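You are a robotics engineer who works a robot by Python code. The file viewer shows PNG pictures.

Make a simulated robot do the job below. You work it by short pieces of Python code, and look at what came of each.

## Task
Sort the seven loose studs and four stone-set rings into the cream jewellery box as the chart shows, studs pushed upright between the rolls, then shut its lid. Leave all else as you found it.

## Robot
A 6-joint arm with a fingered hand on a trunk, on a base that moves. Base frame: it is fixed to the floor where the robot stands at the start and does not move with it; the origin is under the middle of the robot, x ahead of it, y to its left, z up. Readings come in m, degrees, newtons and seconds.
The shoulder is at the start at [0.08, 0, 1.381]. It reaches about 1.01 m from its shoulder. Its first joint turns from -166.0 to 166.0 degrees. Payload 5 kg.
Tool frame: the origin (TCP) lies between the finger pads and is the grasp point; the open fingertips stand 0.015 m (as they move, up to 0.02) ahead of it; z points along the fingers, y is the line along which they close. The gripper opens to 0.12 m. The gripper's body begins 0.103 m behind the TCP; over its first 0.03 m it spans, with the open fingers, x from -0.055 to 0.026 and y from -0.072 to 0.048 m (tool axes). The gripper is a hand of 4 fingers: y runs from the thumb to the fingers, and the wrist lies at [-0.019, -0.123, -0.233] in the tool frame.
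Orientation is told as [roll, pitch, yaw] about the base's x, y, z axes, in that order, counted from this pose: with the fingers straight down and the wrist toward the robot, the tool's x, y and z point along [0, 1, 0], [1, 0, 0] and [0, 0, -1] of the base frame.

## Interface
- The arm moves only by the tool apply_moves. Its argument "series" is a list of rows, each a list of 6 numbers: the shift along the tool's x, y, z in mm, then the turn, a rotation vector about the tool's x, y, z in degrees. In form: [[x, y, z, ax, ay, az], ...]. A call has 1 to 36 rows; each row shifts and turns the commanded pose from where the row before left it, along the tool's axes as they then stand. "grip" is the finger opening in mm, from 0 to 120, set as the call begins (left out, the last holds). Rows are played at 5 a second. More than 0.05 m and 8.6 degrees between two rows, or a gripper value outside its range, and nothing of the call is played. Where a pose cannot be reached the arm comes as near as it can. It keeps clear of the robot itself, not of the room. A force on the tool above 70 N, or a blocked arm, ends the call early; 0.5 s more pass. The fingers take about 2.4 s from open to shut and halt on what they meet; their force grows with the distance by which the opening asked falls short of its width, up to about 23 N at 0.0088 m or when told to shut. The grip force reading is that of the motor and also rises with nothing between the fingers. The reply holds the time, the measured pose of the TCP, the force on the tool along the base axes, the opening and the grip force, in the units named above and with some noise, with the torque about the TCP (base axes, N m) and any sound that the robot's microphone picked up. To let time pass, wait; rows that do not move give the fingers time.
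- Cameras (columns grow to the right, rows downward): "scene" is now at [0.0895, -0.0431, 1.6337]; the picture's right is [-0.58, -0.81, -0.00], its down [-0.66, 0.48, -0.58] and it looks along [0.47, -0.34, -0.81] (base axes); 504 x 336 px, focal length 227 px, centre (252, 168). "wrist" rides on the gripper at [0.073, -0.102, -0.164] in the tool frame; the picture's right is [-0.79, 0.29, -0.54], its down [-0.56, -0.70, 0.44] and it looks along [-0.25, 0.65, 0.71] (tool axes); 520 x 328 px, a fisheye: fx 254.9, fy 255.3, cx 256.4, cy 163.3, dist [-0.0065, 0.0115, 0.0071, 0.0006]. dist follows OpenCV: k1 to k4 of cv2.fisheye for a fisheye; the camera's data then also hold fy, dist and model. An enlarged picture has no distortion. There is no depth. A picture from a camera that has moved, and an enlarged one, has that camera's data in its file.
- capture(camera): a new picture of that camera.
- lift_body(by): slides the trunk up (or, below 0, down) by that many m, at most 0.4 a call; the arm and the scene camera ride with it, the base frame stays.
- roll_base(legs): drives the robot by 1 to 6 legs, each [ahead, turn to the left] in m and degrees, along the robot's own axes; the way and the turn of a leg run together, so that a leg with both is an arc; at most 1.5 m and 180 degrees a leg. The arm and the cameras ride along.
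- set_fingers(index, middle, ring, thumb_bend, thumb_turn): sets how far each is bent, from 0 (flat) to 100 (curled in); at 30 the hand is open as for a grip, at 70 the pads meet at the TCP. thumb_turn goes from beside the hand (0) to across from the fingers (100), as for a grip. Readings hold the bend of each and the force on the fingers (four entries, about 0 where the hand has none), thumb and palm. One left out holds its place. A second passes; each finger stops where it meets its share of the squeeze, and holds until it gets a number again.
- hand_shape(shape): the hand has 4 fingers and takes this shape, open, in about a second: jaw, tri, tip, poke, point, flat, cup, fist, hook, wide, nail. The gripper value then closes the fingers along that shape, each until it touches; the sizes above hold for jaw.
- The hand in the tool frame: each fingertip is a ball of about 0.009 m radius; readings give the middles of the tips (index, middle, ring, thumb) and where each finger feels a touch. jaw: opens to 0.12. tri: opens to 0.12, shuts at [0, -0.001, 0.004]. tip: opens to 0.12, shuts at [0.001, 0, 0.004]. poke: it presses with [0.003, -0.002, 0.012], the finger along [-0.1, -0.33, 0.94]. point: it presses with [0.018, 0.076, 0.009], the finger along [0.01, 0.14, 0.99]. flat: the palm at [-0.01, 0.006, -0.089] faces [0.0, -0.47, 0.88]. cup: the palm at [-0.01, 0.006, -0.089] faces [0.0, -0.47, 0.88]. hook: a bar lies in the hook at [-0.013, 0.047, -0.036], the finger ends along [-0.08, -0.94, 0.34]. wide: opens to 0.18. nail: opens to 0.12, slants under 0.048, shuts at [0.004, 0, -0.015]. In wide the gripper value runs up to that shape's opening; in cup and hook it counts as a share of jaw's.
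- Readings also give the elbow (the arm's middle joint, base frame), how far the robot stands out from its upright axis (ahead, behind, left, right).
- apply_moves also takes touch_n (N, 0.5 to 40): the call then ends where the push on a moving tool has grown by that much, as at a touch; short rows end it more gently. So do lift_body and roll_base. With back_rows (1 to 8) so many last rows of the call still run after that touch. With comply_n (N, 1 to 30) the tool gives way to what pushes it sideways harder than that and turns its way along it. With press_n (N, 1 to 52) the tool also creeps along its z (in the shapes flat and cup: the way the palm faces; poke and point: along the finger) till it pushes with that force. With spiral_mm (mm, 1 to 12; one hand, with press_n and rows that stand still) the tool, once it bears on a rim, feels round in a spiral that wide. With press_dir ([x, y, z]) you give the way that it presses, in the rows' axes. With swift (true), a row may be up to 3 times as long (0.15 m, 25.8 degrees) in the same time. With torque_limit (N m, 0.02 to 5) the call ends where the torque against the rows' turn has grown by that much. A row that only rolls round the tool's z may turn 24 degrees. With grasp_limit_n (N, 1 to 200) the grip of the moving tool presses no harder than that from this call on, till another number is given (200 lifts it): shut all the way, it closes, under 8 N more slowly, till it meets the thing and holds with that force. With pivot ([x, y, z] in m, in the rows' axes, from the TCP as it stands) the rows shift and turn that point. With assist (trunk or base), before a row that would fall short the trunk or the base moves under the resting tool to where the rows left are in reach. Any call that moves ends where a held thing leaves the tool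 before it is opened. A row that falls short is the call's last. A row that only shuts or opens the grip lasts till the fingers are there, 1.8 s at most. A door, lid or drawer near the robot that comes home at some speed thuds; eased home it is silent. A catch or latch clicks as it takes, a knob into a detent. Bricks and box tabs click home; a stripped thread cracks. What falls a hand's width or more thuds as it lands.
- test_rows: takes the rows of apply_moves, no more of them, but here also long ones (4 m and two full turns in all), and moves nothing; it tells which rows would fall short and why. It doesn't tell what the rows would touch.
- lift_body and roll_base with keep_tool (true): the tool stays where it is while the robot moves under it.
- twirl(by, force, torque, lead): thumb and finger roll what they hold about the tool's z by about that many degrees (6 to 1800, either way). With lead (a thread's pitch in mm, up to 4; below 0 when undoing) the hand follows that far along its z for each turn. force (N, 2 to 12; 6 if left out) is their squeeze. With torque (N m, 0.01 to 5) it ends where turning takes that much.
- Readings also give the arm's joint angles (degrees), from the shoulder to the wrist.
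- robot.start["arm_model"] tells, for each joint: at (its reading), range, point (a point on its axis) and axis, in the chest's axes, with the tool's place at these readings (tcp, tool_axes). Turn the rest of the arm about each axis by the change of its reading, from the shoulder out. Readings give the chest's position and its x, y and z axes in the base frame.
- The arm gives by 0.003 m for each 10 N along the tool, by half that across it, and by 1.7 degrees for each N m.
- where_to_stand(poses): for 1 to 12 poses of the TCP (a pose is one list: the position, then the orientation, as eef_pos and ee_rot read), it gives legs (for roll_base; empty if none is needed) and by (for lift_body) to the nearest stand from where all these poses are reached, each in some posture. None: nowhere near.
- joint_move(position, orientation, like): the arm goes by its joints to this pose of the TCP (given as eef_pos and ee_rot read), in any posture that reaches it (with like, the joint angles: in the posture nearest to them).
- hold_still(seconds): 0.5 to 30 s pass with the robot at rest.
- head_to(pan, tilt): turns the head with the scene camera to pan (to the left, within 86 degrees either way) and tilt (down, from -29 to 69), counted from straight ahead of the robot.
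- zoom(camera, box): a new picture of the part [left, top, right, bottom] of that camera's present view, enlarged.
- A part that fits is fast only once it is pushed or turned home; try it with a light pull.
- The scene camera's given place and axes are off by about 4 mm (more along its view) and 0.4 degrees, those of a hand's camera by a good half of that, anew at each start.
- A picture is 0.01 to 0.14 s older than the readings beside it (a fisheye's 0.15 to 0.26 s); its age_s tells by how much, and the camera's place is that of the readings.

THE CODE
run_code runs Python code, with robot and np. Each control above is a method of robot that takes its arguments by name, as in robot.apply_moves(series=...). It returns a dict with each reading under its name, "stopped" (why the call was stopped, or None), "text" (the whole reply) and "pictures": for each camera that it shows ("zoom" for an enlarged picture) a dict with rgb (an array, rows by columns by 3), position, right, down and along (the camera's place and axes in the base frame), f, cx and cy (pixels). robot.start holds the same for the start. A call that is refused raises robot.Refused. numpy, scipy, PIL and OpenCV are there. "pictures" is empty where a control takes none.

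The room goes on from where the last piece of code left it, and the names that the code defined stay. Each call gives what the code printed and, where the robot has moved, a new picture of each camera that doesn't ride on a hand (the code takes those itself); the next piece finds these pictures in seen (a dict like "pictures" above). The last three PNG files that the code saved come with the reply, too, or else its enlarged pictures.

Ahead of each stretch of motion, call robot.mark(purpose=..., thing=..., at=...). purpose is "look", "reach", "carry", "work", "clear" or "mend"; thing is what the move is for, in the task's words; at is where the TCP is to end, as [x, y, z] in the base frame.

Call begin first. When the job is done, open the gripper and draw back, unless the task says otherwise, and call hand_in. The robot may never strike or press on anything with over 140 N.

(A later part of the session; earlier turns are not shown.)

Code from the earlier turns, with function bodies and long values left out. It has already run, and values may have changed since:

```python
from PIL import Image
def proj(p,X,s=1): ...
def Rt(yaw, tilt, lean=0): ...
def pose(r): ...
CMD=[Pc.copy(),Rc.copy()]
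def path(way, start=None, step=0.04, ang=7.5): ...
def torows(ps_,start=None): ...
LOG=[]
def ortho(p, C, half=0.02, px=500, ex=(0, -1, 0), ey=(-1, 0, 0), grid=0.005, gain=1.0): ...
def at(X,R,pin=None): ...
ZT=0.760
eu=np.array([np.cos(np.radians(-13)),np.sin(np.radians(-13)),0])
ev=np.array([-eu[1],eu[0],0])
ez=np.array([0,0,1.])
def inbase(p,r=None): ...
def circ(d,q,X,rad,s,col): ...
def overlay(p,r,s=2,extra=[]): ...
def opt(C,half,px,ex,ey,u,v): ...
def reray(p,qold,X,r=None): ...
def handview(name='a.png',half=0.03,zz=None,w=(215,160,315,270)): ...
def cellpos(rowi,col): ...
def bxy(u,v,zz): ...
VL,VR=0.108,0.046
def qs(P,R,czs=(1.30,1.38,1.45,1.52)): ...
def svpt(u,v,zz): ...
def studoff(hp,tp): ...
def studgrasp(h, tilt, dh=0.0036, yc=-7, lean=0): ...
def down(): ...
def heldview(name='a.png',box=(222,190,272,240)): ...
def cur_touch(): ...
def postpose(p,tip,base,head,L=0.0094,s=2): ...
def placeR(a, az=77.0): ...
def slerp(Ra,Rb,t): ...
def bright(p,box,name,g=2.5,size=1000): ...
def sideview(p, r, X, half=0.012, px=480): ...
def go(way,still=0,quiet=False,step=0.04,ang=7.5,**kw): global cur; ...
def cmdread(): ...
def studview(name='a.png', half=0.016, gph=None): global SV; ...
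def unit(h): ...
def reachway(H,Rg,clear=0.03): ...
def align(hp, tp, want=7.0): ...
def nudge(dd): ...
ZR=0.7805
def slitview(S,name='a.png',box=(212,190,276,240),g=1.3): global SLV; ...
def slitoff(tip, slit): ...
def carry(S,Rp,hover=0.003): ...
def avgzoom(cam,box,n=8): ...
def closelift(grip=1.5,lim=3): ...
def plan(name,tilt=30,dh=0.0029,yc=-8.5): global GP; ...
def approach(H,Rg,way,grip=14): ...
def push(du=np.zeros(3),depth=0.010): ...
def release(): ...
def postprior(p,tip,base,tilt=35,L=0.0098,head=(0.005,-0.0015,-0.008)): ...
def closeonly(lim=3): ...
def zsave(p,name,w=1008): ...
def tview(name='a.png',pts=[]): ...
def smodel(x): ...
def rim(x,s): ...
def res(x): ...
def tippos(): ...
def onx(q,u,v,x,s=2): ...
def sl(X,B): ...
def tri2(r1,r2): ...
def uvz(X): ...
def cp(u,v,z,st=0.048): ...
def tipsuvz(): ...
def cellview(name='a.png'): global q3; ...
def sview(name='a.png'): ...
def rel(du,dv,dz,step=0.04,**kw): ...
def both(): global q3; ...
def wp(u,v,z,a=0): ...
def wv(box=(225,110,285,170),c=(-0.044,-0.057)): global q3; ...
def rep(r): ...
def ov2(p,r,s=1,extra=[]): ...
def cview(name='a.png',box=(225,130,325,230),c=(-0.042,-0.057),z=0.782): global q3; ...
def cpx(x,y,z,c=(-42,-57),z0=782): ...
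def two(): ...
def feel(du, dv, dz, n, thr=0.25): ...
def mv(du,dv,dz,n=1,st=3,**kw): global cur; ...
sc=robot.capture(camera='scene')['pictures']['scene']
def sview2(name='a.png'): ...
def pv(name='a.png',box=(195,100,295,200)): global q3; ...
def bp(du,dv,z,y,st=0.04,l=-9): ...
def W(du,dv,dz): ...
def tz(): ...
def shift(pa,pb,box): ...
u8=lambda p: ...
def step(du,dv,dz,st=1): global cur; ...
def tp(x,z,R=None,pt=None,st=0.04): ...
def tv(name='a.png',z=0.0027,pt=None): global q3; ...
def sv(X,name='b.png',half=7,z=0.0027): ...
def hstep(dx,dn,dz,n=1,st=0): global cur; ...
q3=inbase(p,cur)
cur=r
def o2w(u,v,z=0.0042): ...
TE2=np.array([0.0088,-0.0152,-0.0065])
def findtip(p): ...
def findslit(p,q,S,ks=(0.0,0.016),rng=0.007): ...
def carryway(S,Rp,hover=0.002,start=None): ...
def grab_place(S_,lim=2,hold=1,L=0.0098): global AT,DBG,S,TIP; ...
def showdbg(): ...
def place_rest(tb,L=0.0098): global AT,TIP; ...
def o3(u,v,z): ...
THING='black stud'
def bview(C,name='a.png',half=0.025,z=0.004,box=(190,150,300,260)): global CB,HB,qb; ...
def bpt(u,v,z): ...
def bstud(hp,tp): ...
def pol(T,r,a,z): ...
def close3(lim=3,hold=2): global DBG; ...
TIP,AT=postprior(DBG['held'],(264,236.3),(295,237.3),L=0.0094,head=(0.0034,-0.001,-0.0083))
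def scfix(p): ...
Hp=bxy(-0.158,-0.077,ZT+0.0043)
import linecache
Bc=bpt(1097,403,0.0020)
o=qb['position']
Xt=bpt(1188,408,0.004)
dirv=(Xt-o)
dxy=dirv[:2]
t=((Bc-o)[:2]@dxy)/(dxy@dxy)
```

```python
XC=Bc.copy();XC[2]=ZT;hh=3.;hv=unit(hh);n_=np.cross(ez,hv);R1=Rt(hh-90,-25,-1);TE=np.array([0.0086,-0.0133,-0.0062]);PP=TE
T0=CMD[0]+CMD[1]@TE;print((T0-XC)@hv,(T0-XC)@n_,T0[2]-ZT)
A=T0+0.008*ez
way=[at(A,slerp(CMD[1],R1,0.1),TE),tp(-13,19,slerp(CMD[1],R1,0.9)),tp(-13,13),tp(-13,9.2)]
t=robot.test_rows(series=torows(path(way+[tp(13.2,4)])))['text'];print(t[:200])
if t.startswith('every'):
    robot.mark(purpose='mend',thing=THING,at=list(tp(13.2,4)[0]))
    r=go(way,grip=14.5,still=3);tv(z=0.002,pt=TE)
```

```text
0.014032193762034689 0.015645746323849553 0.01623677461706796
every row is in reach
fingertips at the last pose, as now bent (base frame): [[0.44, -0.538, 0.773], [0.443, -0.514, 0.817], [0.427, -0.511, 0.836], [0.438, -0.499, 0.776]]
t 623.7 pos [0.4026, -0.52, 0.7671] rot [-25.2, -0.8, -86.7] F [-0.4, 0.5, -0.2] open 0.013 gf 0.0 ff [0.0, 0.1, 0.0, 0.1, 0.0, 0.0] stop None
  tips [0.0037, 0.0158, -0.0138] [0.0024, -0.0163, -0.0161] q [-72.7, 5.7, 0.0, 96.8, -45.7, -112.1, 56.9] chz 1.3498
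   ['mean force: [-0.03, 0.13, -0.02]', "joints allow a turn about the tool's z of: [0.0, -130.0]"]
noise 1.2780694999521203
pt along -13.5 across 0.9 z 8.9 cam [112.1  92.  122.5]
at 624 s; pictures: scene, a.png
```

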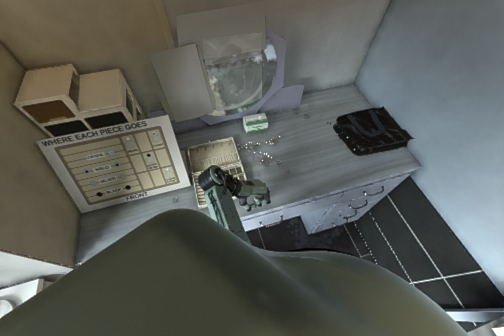

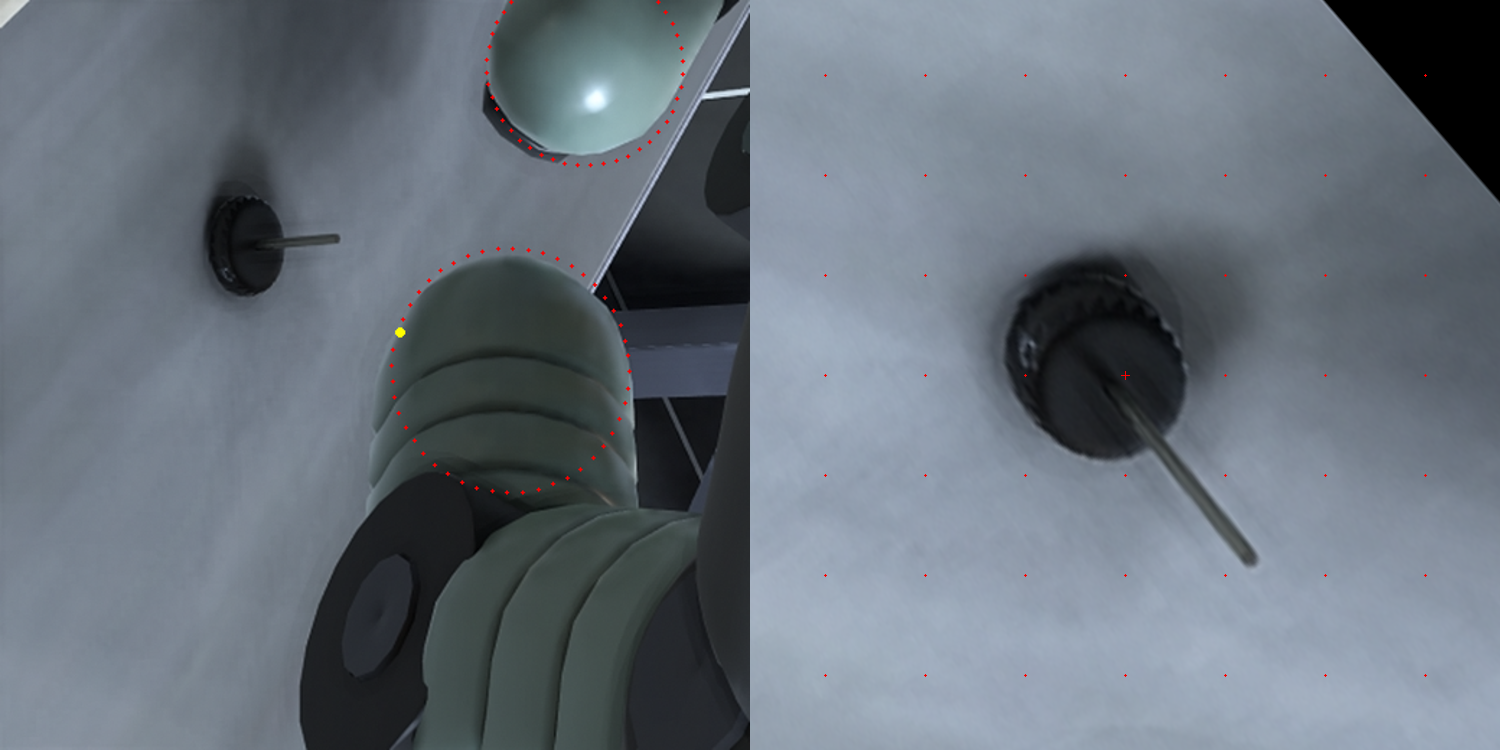

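```python
Pm,Rm=pose(cur);T0=Pm+Rm@TE;x0=(T0-XC)@hv*1e3+0.6;P0=CMD[0].copy();R_=CMD[1].copy();print(x0)
pts=[(7.8,0.3),(10.0,-0.5),(11.5,-1.9),(12.6,-3.3),(13.4,-4.4)]
rows=torows([(P0+((x-x0)*hv+z*ez)*1e-3,R_) for x,z in pts])+[[0]*6]*2
r=robot.apply_moves(series=rows);cur=r;LOG.append(r);CMD[0]=P0+((pts[-1][0]-x0)*hv+pts[-1][1]*ez)*1e-3;print(r['finger forces'],r.get('touch'),r['stopped'])
XC=XC+0.008*hv+0.0008*n_
hstep(0,0,4,1,0);hstep(-6,0,8,1,3)
tv(pt=TE,z=0.004)
```

```text
-12.90923751458383
[0.0, 0.1, 0.0, 0.1, 1.6, 0.0] [None, None, None, [0.0042, -0.0138, -0.0073]] None
625.7 pt 6.9 -0.9 8.1 ff 0.0 0.0 [] None
626.6 pt -2.2 -1.6 15.8 ff 0.0 0.0 [] None
noise 1.290943036308427
pt along -2.2 across -1.6 z 15.8 cam [123.4  89.5 129.4]
at 627 s; pictures: scene, a.png
```

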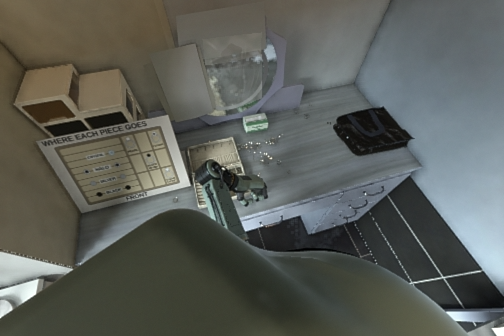

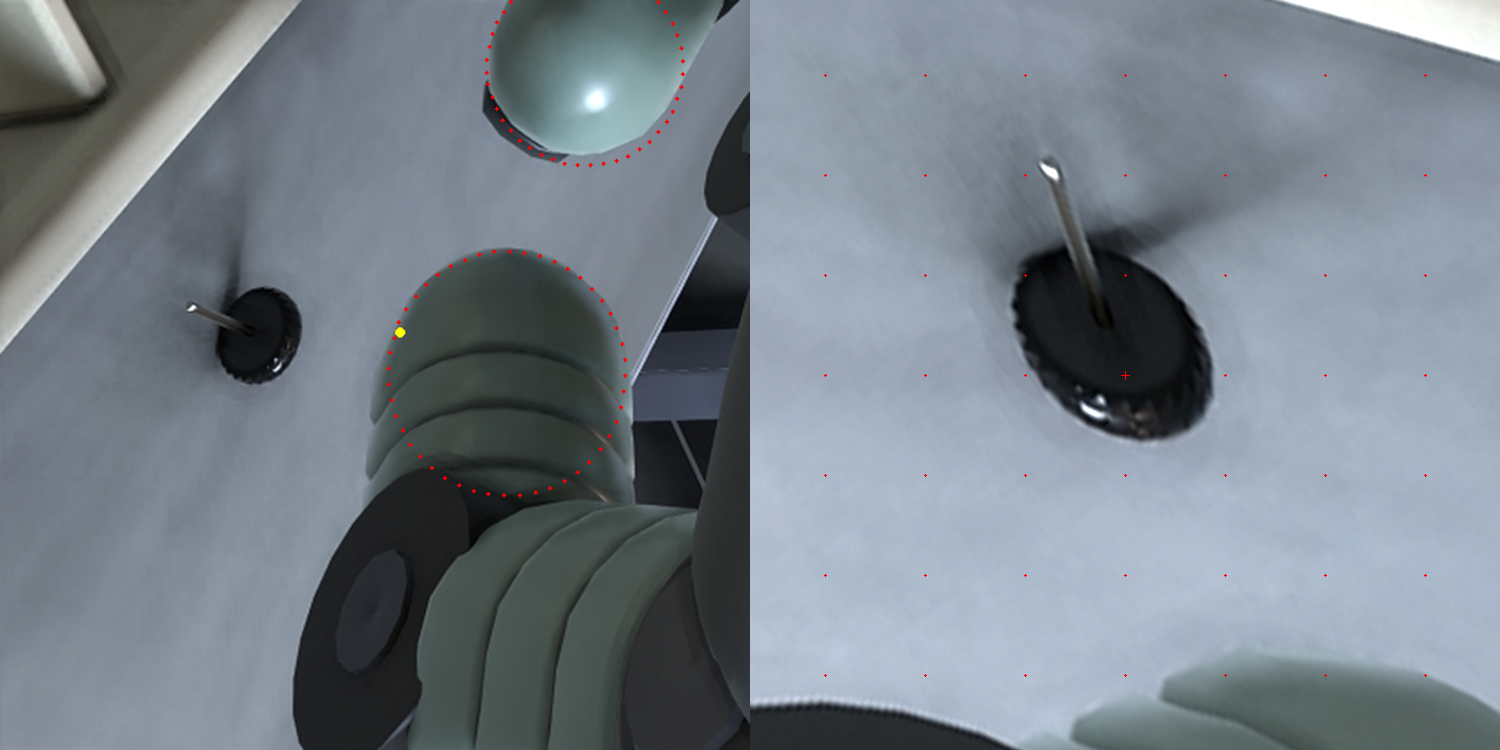

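```python
Tt=o2w(1048,166,0.004);Bb=o2w(1105,322,0.004);d=Tt-Bb;hh=np.degrees(np.arctan2(d[1],d[0]));print(hh,np.linalg.norm(d)*1e3)
hv=unit(hh);n_=np.cross(ez,hv)
XC=Bb-0.0022*hv;XC[2]=ZT;print(XC,uvz(XC))
R2_=Rt(hh-90,25);PP=TE2
way=[tp(-10,17,slerp(CMD[1],R2_,0.85),TE2),tp(-6,10,R2_,TE2),tp(-5,6.5,R2_,TE2,0.004)]
t=robot.test_rows(series=torows(path(way)))['text'];print(t[:200])
if t.startswith('every'):
    robot.mark(purpose='mend',thing=THING,at=list(way[-1][0]))
    r=go(way,still=3)
    tv(z=0.004)
```

```text
23.071525864538216 8.304366321399751
[ 0.4343 -0.5048  0.76  ] [-152.  -63.  760.]
every row is in reach
fingertips at the last pose, as now bent (base frame): [[0.436, -0.539, 0.771], [0.399, -0.533, 0.803], [0.376, -0.539, 0.802], [0.421, -0.51, 0.772]]
t 629.3 pos [0.4306, -0.5236, 0.7569] rot [24.6, 0.1, -66.9] F [-0.8, -0.3, -0.2] open 0.0137 gf 0.1 ff [0.1, 0.1, 0.0, 0.0, 0.1, 0.0] stop None
  tips [0.0037, 0.0158, -0.0138] [0.0024, -0.0165, -0.0157] q [-51.6, -19.2, 0.0, 116.9, -8.1, -54.9, 49.1] chz 1.3498
   ['mean force: [0.21, -0.38, -0.21]', "joints allow a turn about the tool's z of: [80.0, 0.0]"]
noise 1.7345654522363738
pt along -5.5 across -0.6 z 6.5 cam [-12.   86.  176.7]
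at 629 s; pictures: scene, a.png
```

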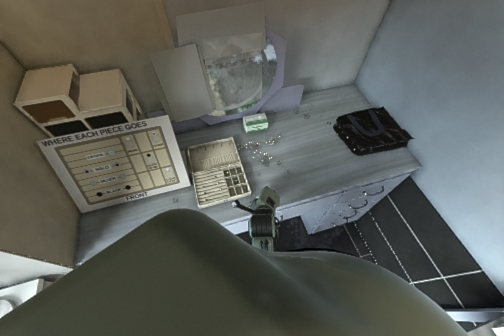

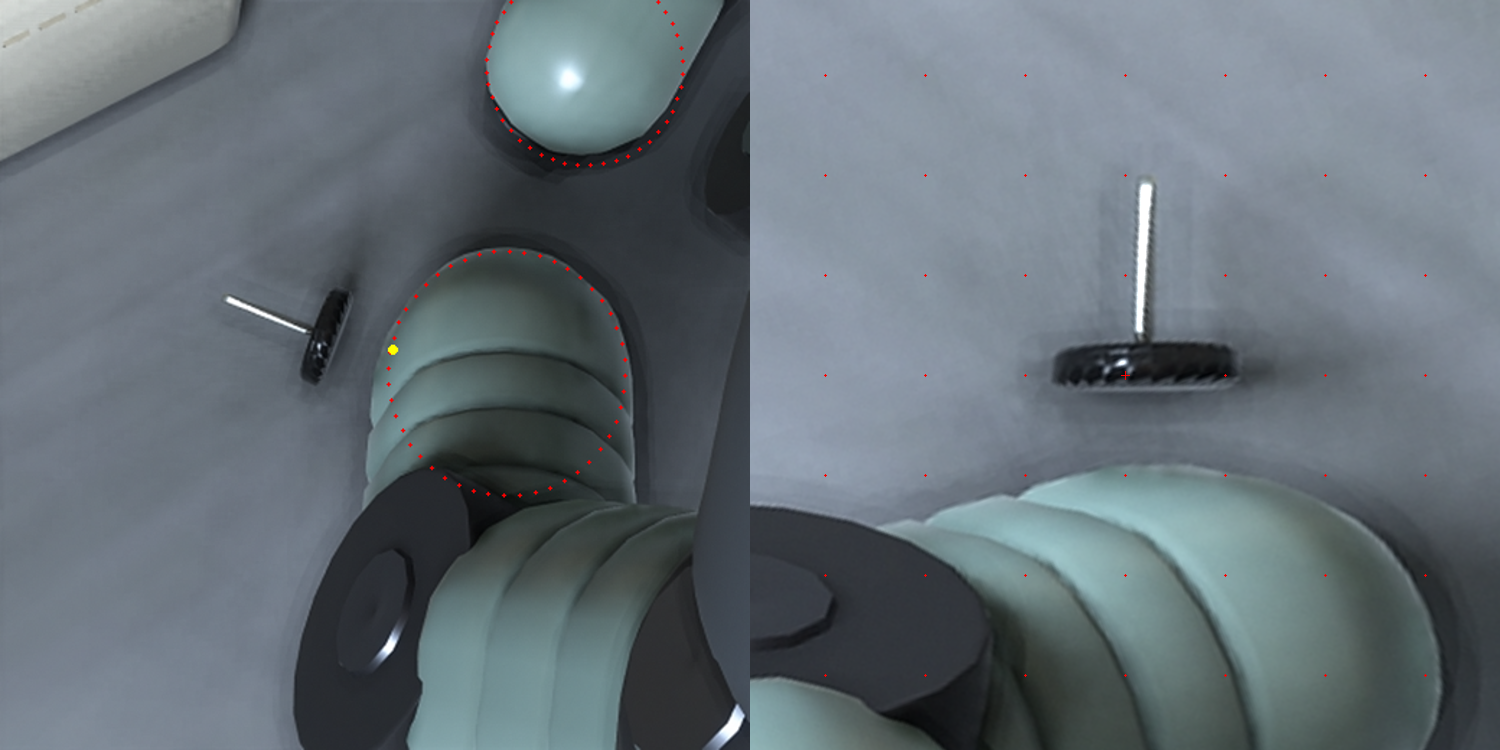

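```python
robot.mark(purpose='mend',thing=THING,at=list(CMD[0]+0.008*hv))
hstep(8.0,-0.3,0,4,3)
tv(z=0.004)
Hh=XC+0.0045*hv-0.001*n_+0.0043*ez
for h_ in (hh-5,hh,hh+5):
    Rg,GP,_=studgrasp(h_,30,dh=0.0029,yc=-8.5);print(qs(*at(Hh,Rg,GP),czs=(1.35,)),robot.test_rows(series=torows(path([at(Hh+0.014*ez,Rg,GP),at(Hh,Rg,GP)])))['text'][:330])
```

```text
630.8 pt 4.1 -1.9 5.9 ff 0.0 0.1 [] None
noise 2.759711729405652
pt along 4.1 across -1.9 z 5.9 cam [ -2.4  84.7 176.1]
[[-64, -21, 116, -26, -56, 82]] every row is in reach
fingertips at the last pose, as now bent (base frame): [[0.44, -0.521, 0.768], [0.403, -0.507, 0.797], [0.379, -0.508, 0.794], [0.433, -0.489, 0.77]]
[[-60, -21, 116, -20, -52, 72]] every row is in reach
fingertips at the last pose, as now bent (base frame): [[0.441, -0.521, 0.768], [0.403, -0.511, 0.797], [0.38, -0.513, 0.794], [0.431, -0.49, 0.77]]
[[-56, -21, 116, -12, -50, 61]] every row is in reach
fingertips at the last pose, as now bent (base frame): [[0.443, -0.521, 0.768], [0.404, -0.514, 0.797], [0.381, -0.518, 0.794], [0.43, -0.491, 0.77]]
at 631 s; pictures: scene, a.png
```

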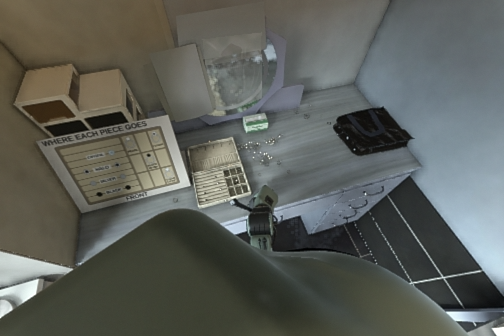

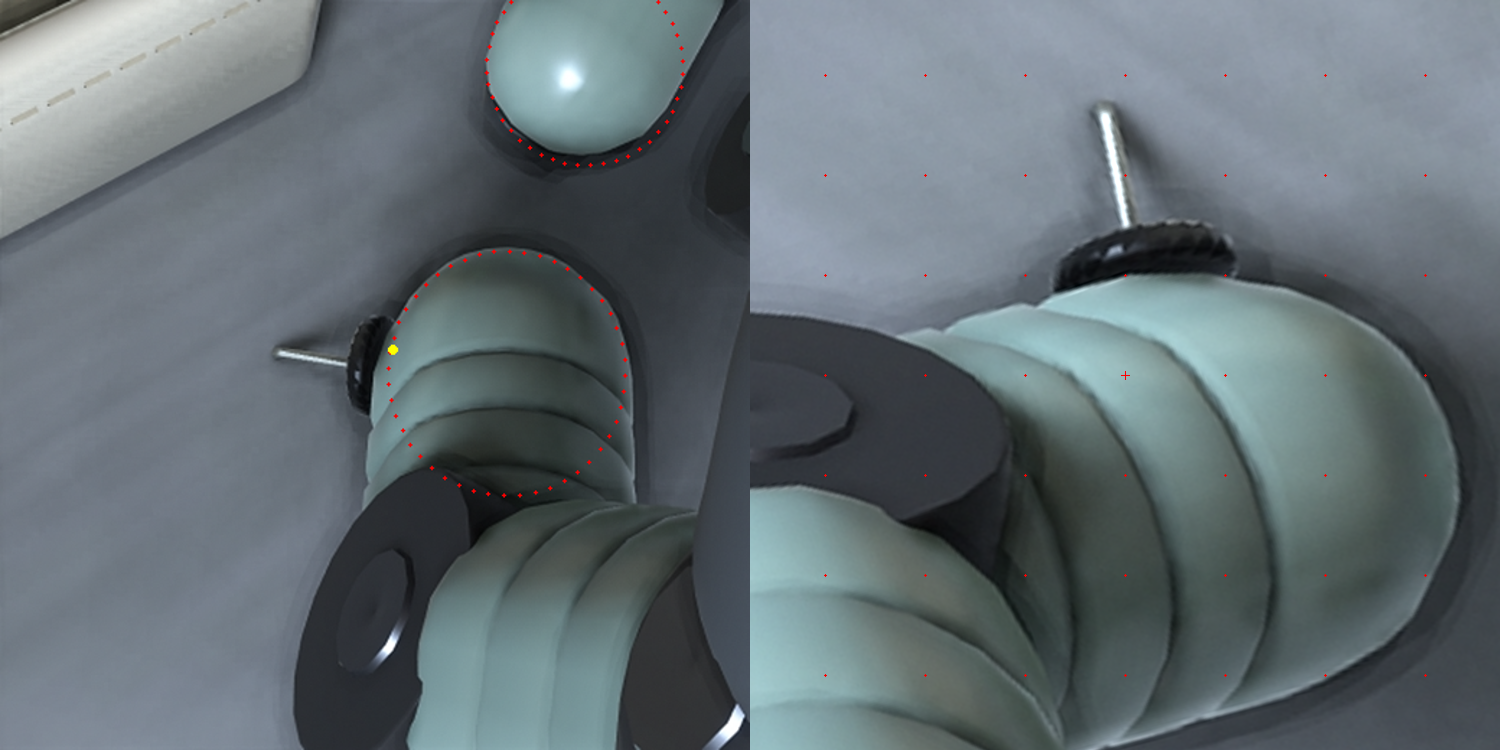

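```python
Hc=o2w(1146,262,0.004);Tt=o2w(1104,105,0.004);Tt=q3['position']+(Tt-q3['position'])*(q3['position'][2]-ZT-0.0004)/(q3['position'][2]-Tt[2])
d=Tt-Hc;hc=np.degrees(np.arctan2(d[1],d[0]));print(Hc,hc,np.linalg.norm(d)*1e3,uvz(Hc))
S=bxy(-0.1008,VR-0.002,ZR)
H=np.array([Hc[0],Hc[1],ZT+0.0043]);Rg,GP,hv_=studgrasp(hc,30,dh=0.0029,yc=-8.5)
way=[(CMD[0]-0.003*hv+0.008*ez,slerp(CMD[1],Rg,0.3)),at(H+0.014*ez,Rg,GP),at(H+0.004*ez,Rg,GP)+(0.010,)]
t=robot.test_rows(series=torows(path(way)))['text'];print(t[:100])
if t.startswith('every'):
    robot.mark(purpose='reach',thing=THING,at=list(at(H,Rg,GP)[0]))
    r=go(way,still=2);p=studview()
```

```text
[ 0.4399 -0.5036  0.764 ] 25.52460222523874 8.946036278469395 [-146.8  -60.5  764. ]
every row is in reach
fingertips at the last pose, as now bent (base frame): [[0.443, -0.521, 0.772]
t 632.0 pos [0.4406, -0.5044, 0.7585] rot [30.0, -0.1, -72.8] F [0.4, -0.4, 0.4] open 0.0138 gf 0.0 ff [0.0, 0.1, 0.1, 0.0, 0.0, 0.0] stop None
  tips [0.0037, 0.0158, -0.0138] [0.0024, -0.0165, -0.0157] q [-58.0, -20.9, 0.0, 116.3, -16.1, -51.5, 66.2] chz 1.3497
   ['mean force: [0.47, 0.28, -0.25]', "joints allow a turn about the tool's z of: [90.0, 0.0]"]
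grip point height 8.3 (cmd 8.3, read 8.3)
at 632 s; pictures: scene, a.png
```

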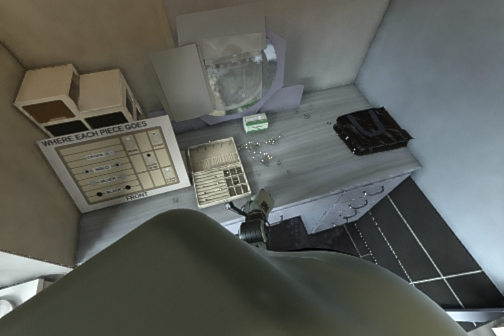

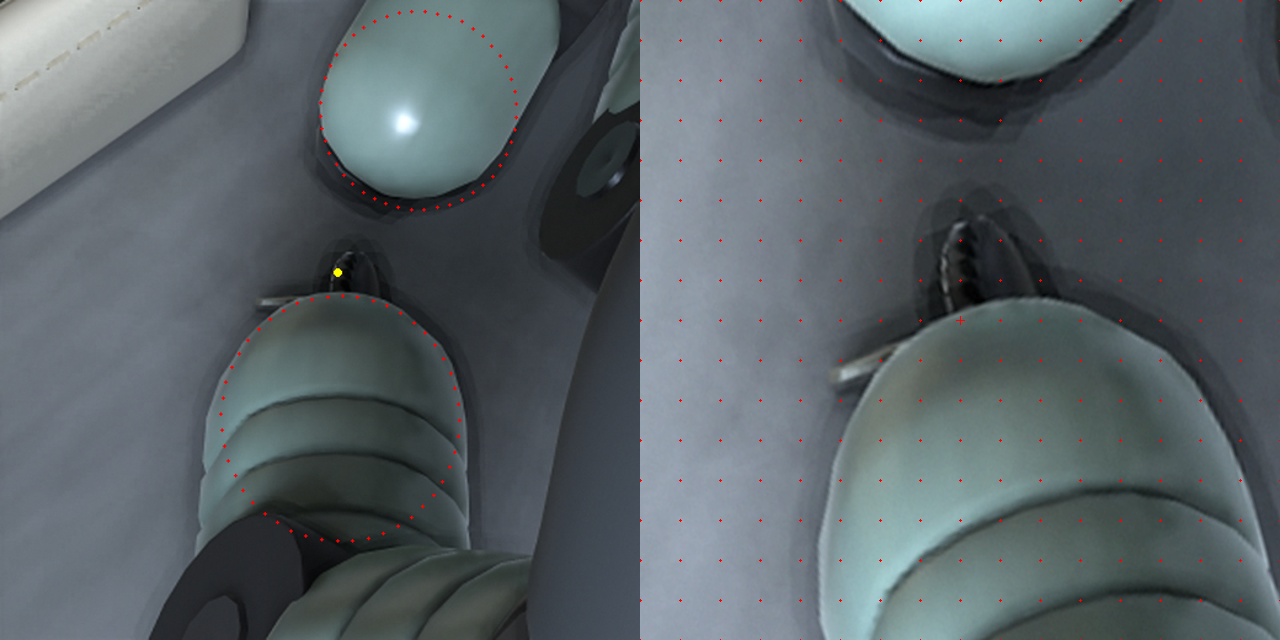

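```python
dd=svpt(833,378,ZT+0.0004)-svpt(805,392,ZT+0.0004);print(dd*1e3)
r=go([(CMD[0]+dd-0.0015*ez,CMD[1]),(CMD[0]+dd-0.007*ez,CMD[1],0.001)],grip=10,touch_n=2.0)
p=studview(gph=0.00485)
```

```text
[-1.1579 -1.105   0.    ]
t 633.4 pos [0.4403, -0.506, 0.7561] rot [29.8, 0.1, -72.7] F [0.1, -0.7, 0.5] open 0.0096 gf 0.1 ff [0.0, 0.1, 0.0, 0.0, 1.3, 0.0] stop stopped in row 5: the force on the tool changed by as much as was asked; the commanded pose now lies on the row's line, as far along as the tool got
  tips [0.0053, 0.0142, -0.015] [0.0026, -0.0152, -0.0158] q [-57.5, -21.0, 0.0, 116.0, -15.7, -51.1, 65.6] chz 1.3497
   ['touch: [-, -, -, [-0.0028, -0.0147, -0.0068]]', "joints allow a turn about the tool's z of: [90.0, 0.0]", "stopped in row 5: the force on the tool changed by as much as was asked; the commanded pose now lies on the row's line, as far along as the tool got"]
grip point height 4.9 (cmd 6.0, read 6.0)
at 633 s; pictures: scene, a.png
```

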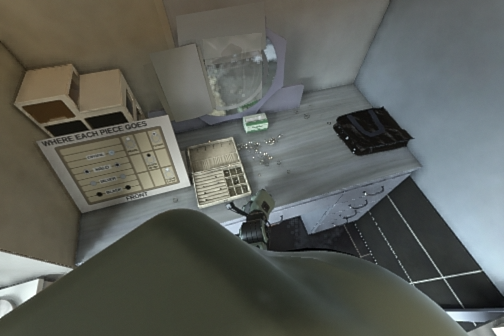

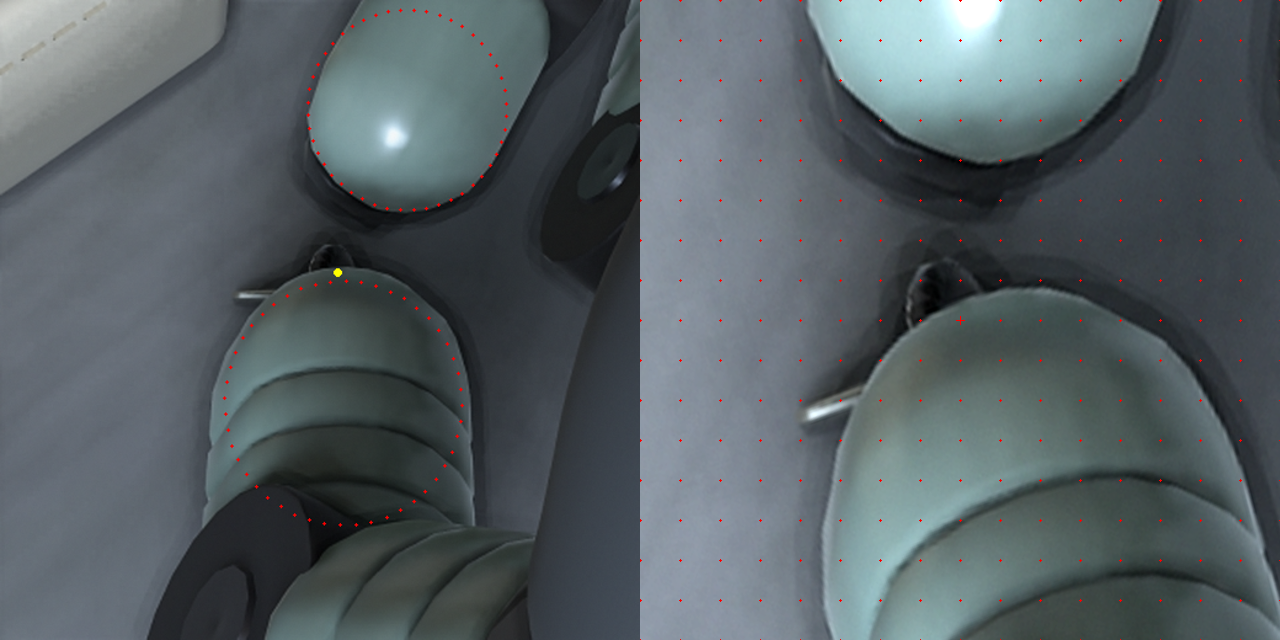

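```python
dd=svpt(803,418,ZT+0.0004)-svpt(805,394,ZT+0.0004);print(dd*1e3)
r=go([(CMD[0]+dd+0.0005*ez,CMD[1]),(CMD[0]+dd-0.0004*ez,CMD[1])],still=2)
p=studview(gph=0.00485)
```

```text
[-0.2674  1.2025  0.    ]
t 634.4 pos [0.4402, -0.5046, 0.7546] rot [29.8, 0.1, -72.7] F [0.0, -0.1, 0.9] open 0.0101 gf 0.0 ff [0.0, 0.0, 0.0, 0.0, 1.5, 0.1] stop None
  tips [0.0053, 0.0142, -0.015] [0.0032, -0.0148, -0.0173] q [-57.8, -21.0, 0.0, 116.0, -15.9, -51.2, 65.9] chz 1.3497
   ['mean force: [-0.17, -0.06, 1.06]', 'touch: [-, -, -, [-0.0032, -0.0152, -0.0069]]', "joints allow a turn about the tool's z of: [90.0, 0.0]"]
grip point height 4.9 (cmd 5.1, read 4.5)
at 634 s; pictures: scene, a.png
```

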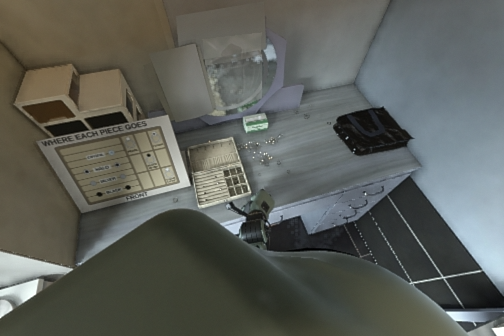

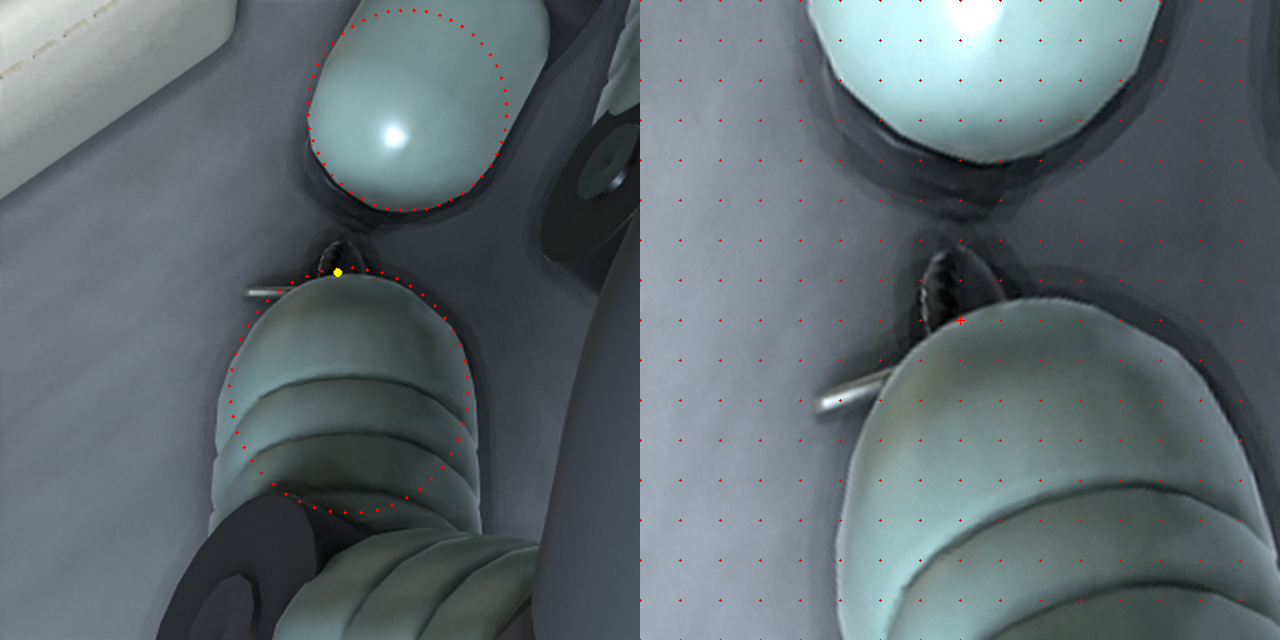

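```python
Rp=placeR(AT);w=carryway(S,Rp,start=(CMD[0]+0.003*ez,CMD[1]))[1:];pp=path(w,step=0.049,ang=8.55)
t=robot.test_rows(series=torows(pp))['text'];print(len(pp),t[:200])
if t.startswith('every'): close3()
```

```text
10 every row is in reach
fingertips at the last pose, as now bent (base frame): [[0.523, -0.42, 0.797], [0.517, -0.399, 0.84], [0.506, -0.404, 0.86], [0.503, -0.399, 0.799]]
635.6 closed [3.6, 0.0, 0.0, 0.0, 2.6, 0.0] [[0.0044, 0.003, -0.009], [0.0028, -0.0049, -0.0087]]
636.3 lifted [1.8, 0.0, 0.1, 0.1, 1.9, 0.0] [[0.0031, 0.0027, -0.0068], [0.0044, -0.0048, -0.0071]] None
at 636 s; pictures: scene, a.png
```

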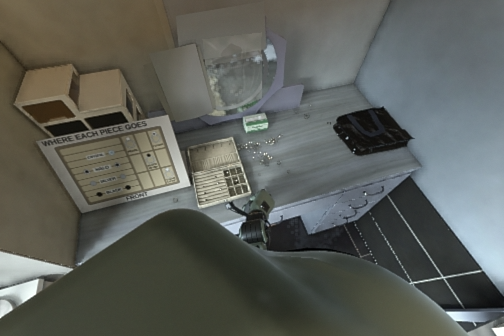

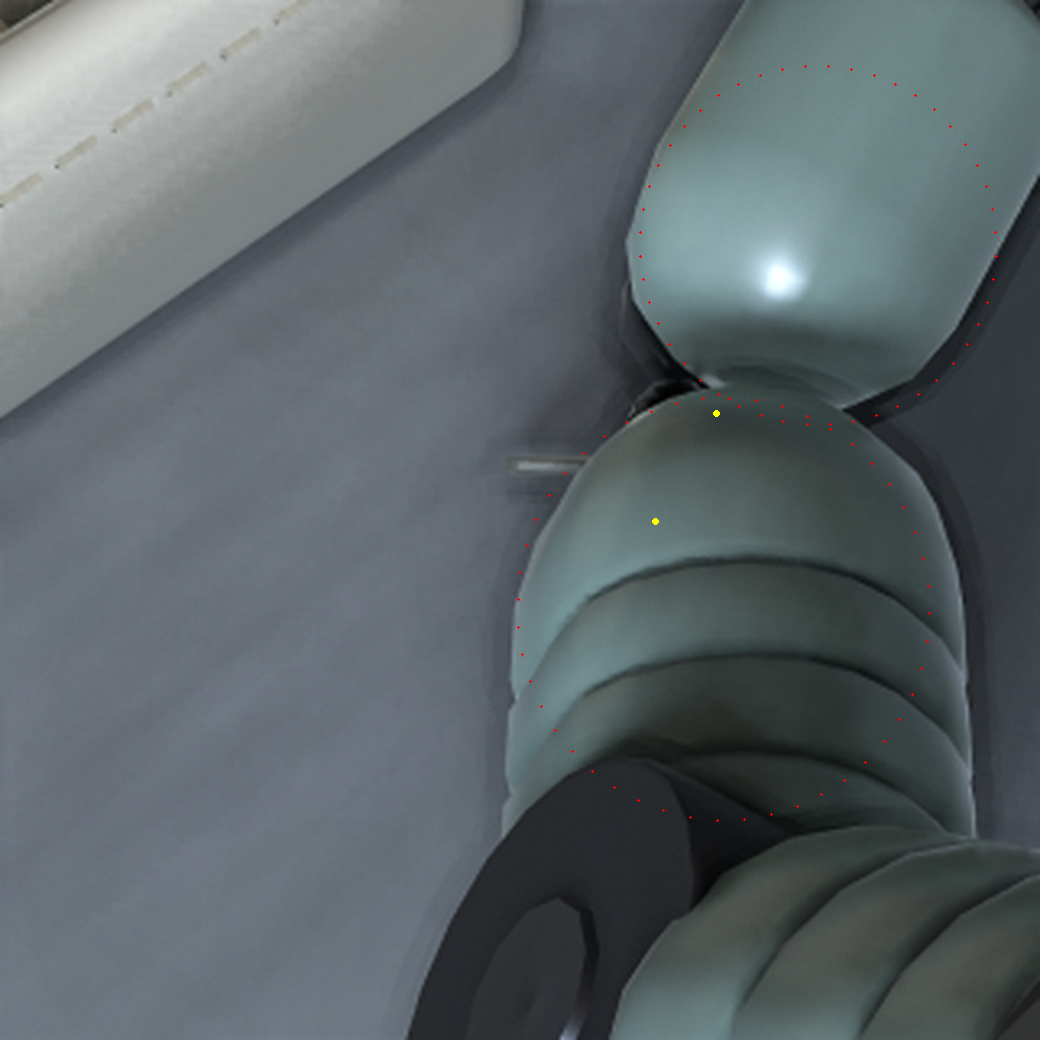

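```python
TIP,AT=postprior(DBG['held'],(254.5,232.7),(292,232.3),L=0.0094,head=(0.0042,-0.001,-0.0075));Rp=placeR(AT)
r=go(carryway(S,Rp,hover=0.001)[1:],still=2,step=0.049,ang=8.55)
p=slitview(S,g=1.5);_,q,T=SLV
d,pr,uv=findslit(p,q,S,ks=(-0.008,0.010));print('slit',d*1e3,'shift',(S+d*eu-T)@eu*1e3)
```

```text
a [ 0.5724 -0.0652  0.8174] tip [ 0.0098 -0.002   0.0005] miss 0.6
t 638.9 pos [0.5031, -0.4181, 0.7884] rot [-34.8, -3.7, -49.1] F [-0.3, -0.9, 0.5] open 0.0015 gf 2.0 ff [1.6, 0.0, 0.0, 0.0, 1.4, 0.1] stop None
  tips [0.0046, 0.009, -0.0151] [0.0028, -0.0111, -0.0161] q [-92.7, 10.4, 0.0, 90.2, -53.1, -102.3, 39.7] chz 1.3497
   ['mean force: [-0.24, 0.32, -0.33]', 'touch: [[0.004, 0.0027, -0.0068], -, -, [0.0039, -0.0048, -0.0077]]', "joints allow a turn about the tool's z of: [30.0, -110.0]"]
tip vs slot: u -0.1 v 0.1 z 1.3 cam u 0.0
slit 0.30000000000001903 shift 0.43845854387598876
at 639 s; pictures: scene, a.png
```

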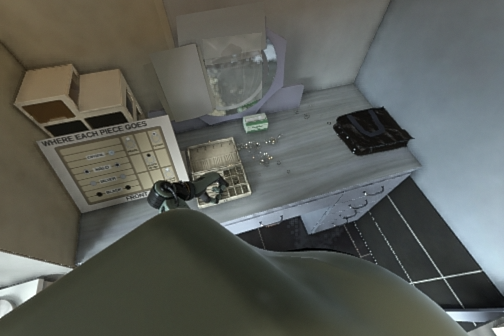

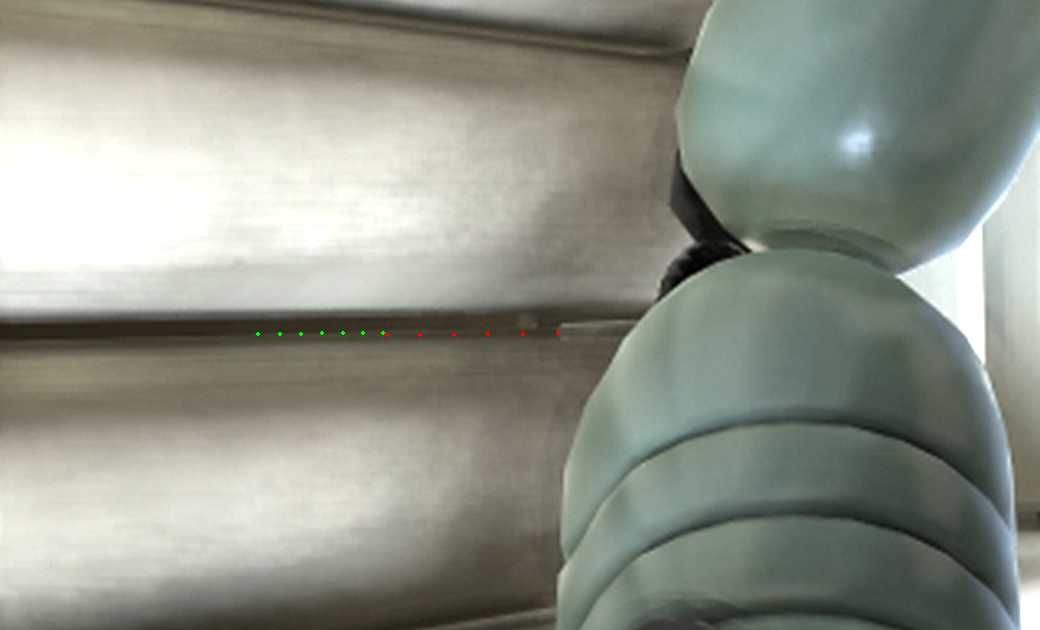

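```python
du=0.0003*eu
robot.mark(purpose='work',thing=THING,at=list(CMD[0]+du-0.007*ez))
r=go([(CMD[0]+du-0.002*ez,CMD[1]),(CMD[0]+du-0.011*ez,CMD[1],0.0015)],touch_n=2.5);print(uvz(CMD[0]+CMD[1]@TIP))
p=slitview(S,g=1.9)
```

```text
t 640.5 pos [0.5048, -0.417, 0.7812] rot [-34.5, -3.6, -49.2] F [0.6, -0.1, 0.4] open 0.0015 gf 1.9 ff [1.9, 0.0, 0.1, 0.0, 2.7, 0.1] stop stopped in row 6: the force on the tool changed by as much as was asked; the commanded pose now lies on the row's line, as far along as the tool got
  tips [0.0046, 0.009, -0.0151] [0.0025, -0.0105, -0.0153] q [-92.6, 10.5, 0.0, 89.2, -52.8, -101.6, 40.6] chz 1.3497
   ['touch: [[0.0043, 0.0028, -0.0069], -, -, [0.0046, -0.0099, -0.0077]]', "joints allow a turn about the tool's z of: [30.0, -120.0]", "stopped in row 6: the force on the tool changed by as much as was asked; the commanded pose now lies on the row's line, as far along as the tool got"]
[-99.7  45.7 775.1]
tip vs slot: u 1.1 v 1.7 z -5.4 cam u 1.5
at 641 s; pictures: scene, a.png
```

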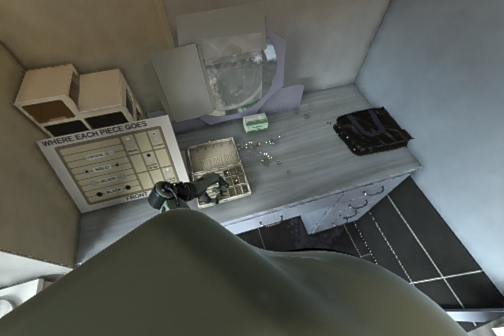

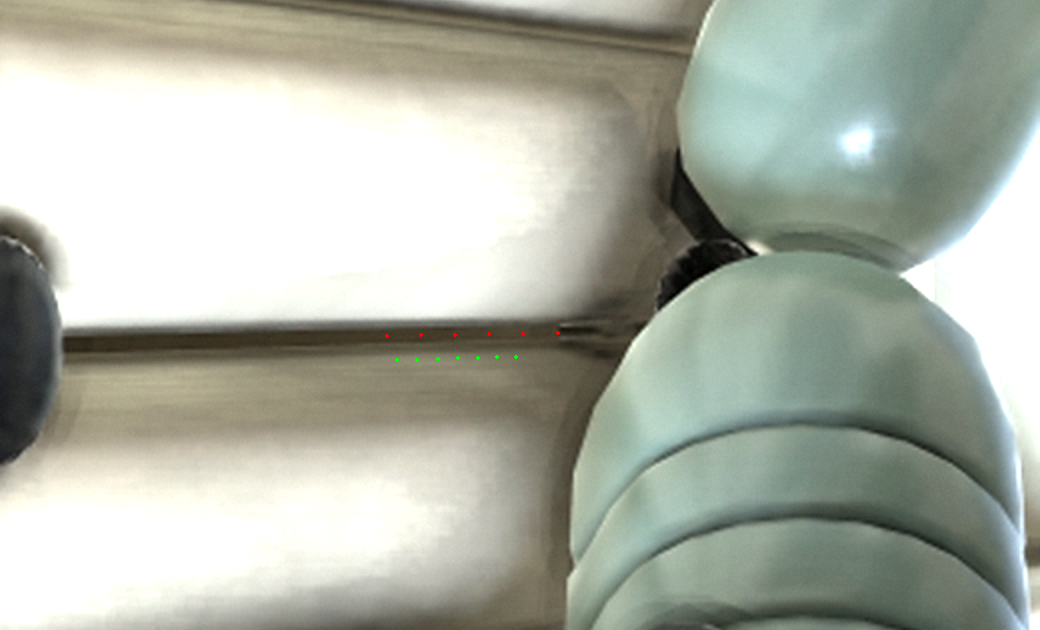

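```python
p=release()
```

```text
tip vs slot: u 0.9 v 1.1 z -4.7 cam u 1.4
tip vs slot: u 1.0 v 1.1 z 7.2 cam u 1.1
at 643 s; pictures: scene, b.png, a.png
```

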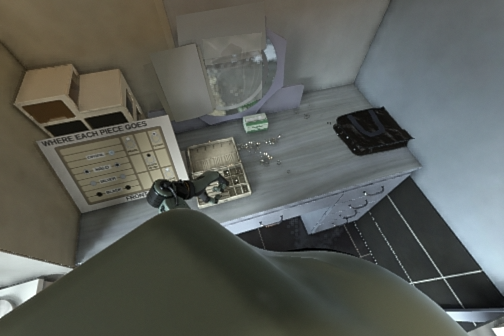

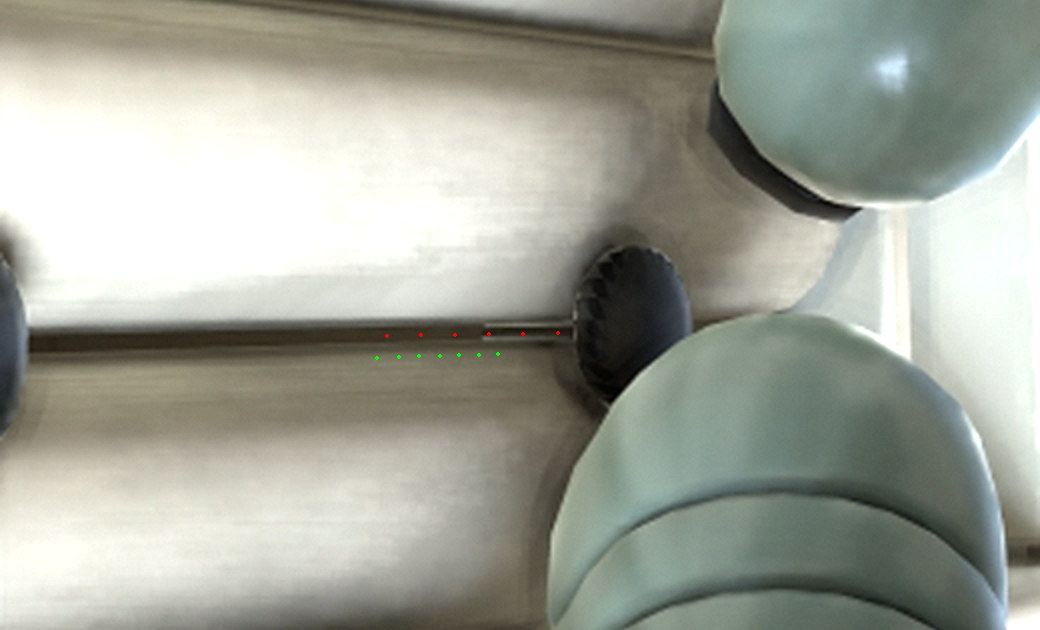

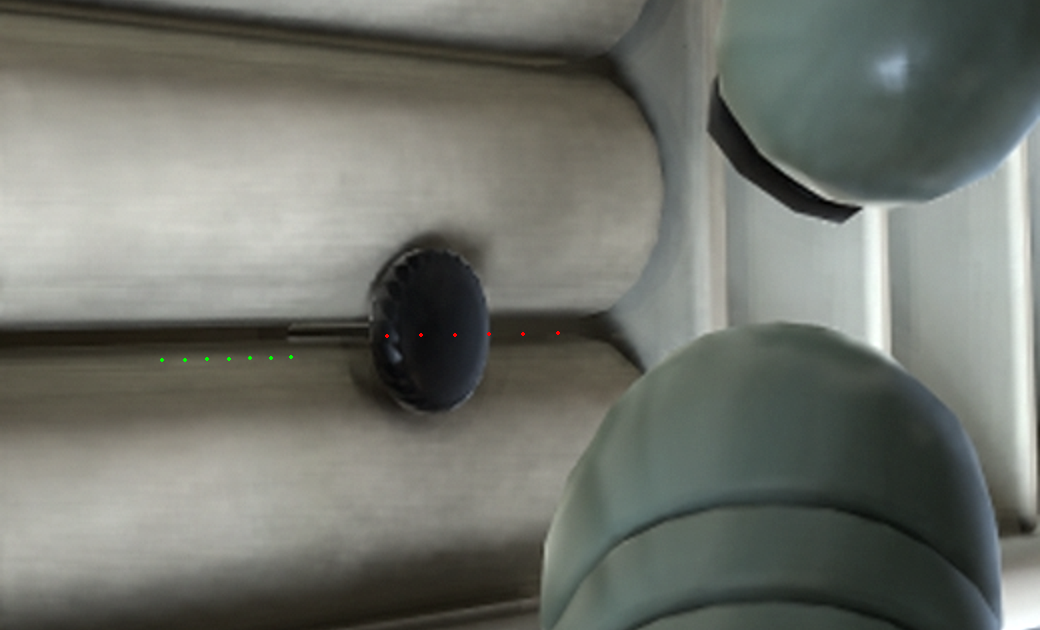

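```python
Cl=bxy(0.10,0.035,0.784);u=proj(scfix(sc),Cl);print(u)
pl=scfix(avgzoom('scene',[float(u[0]-48),float(u[1]-34),float(u[0]+48),float(u[1]+30)],8))
Image.fromarray(np.clip(pl['rgb']*1.3,0,255).astype('u1')).resize((1260,840),Image.BICUBIC).save('a.png')
ortho(pl,Cl,0.15,1200,ex=-ev,ey=-eu,grid=0.01,gain=1.3).save('b.png')
print(uvz(pl['position']))
```

```text
[212.9942 155.7999]
noise 1.127328140124422
[-497.6   36.6 1599.2]
at 643 s; pictures: a.png, b.png
```

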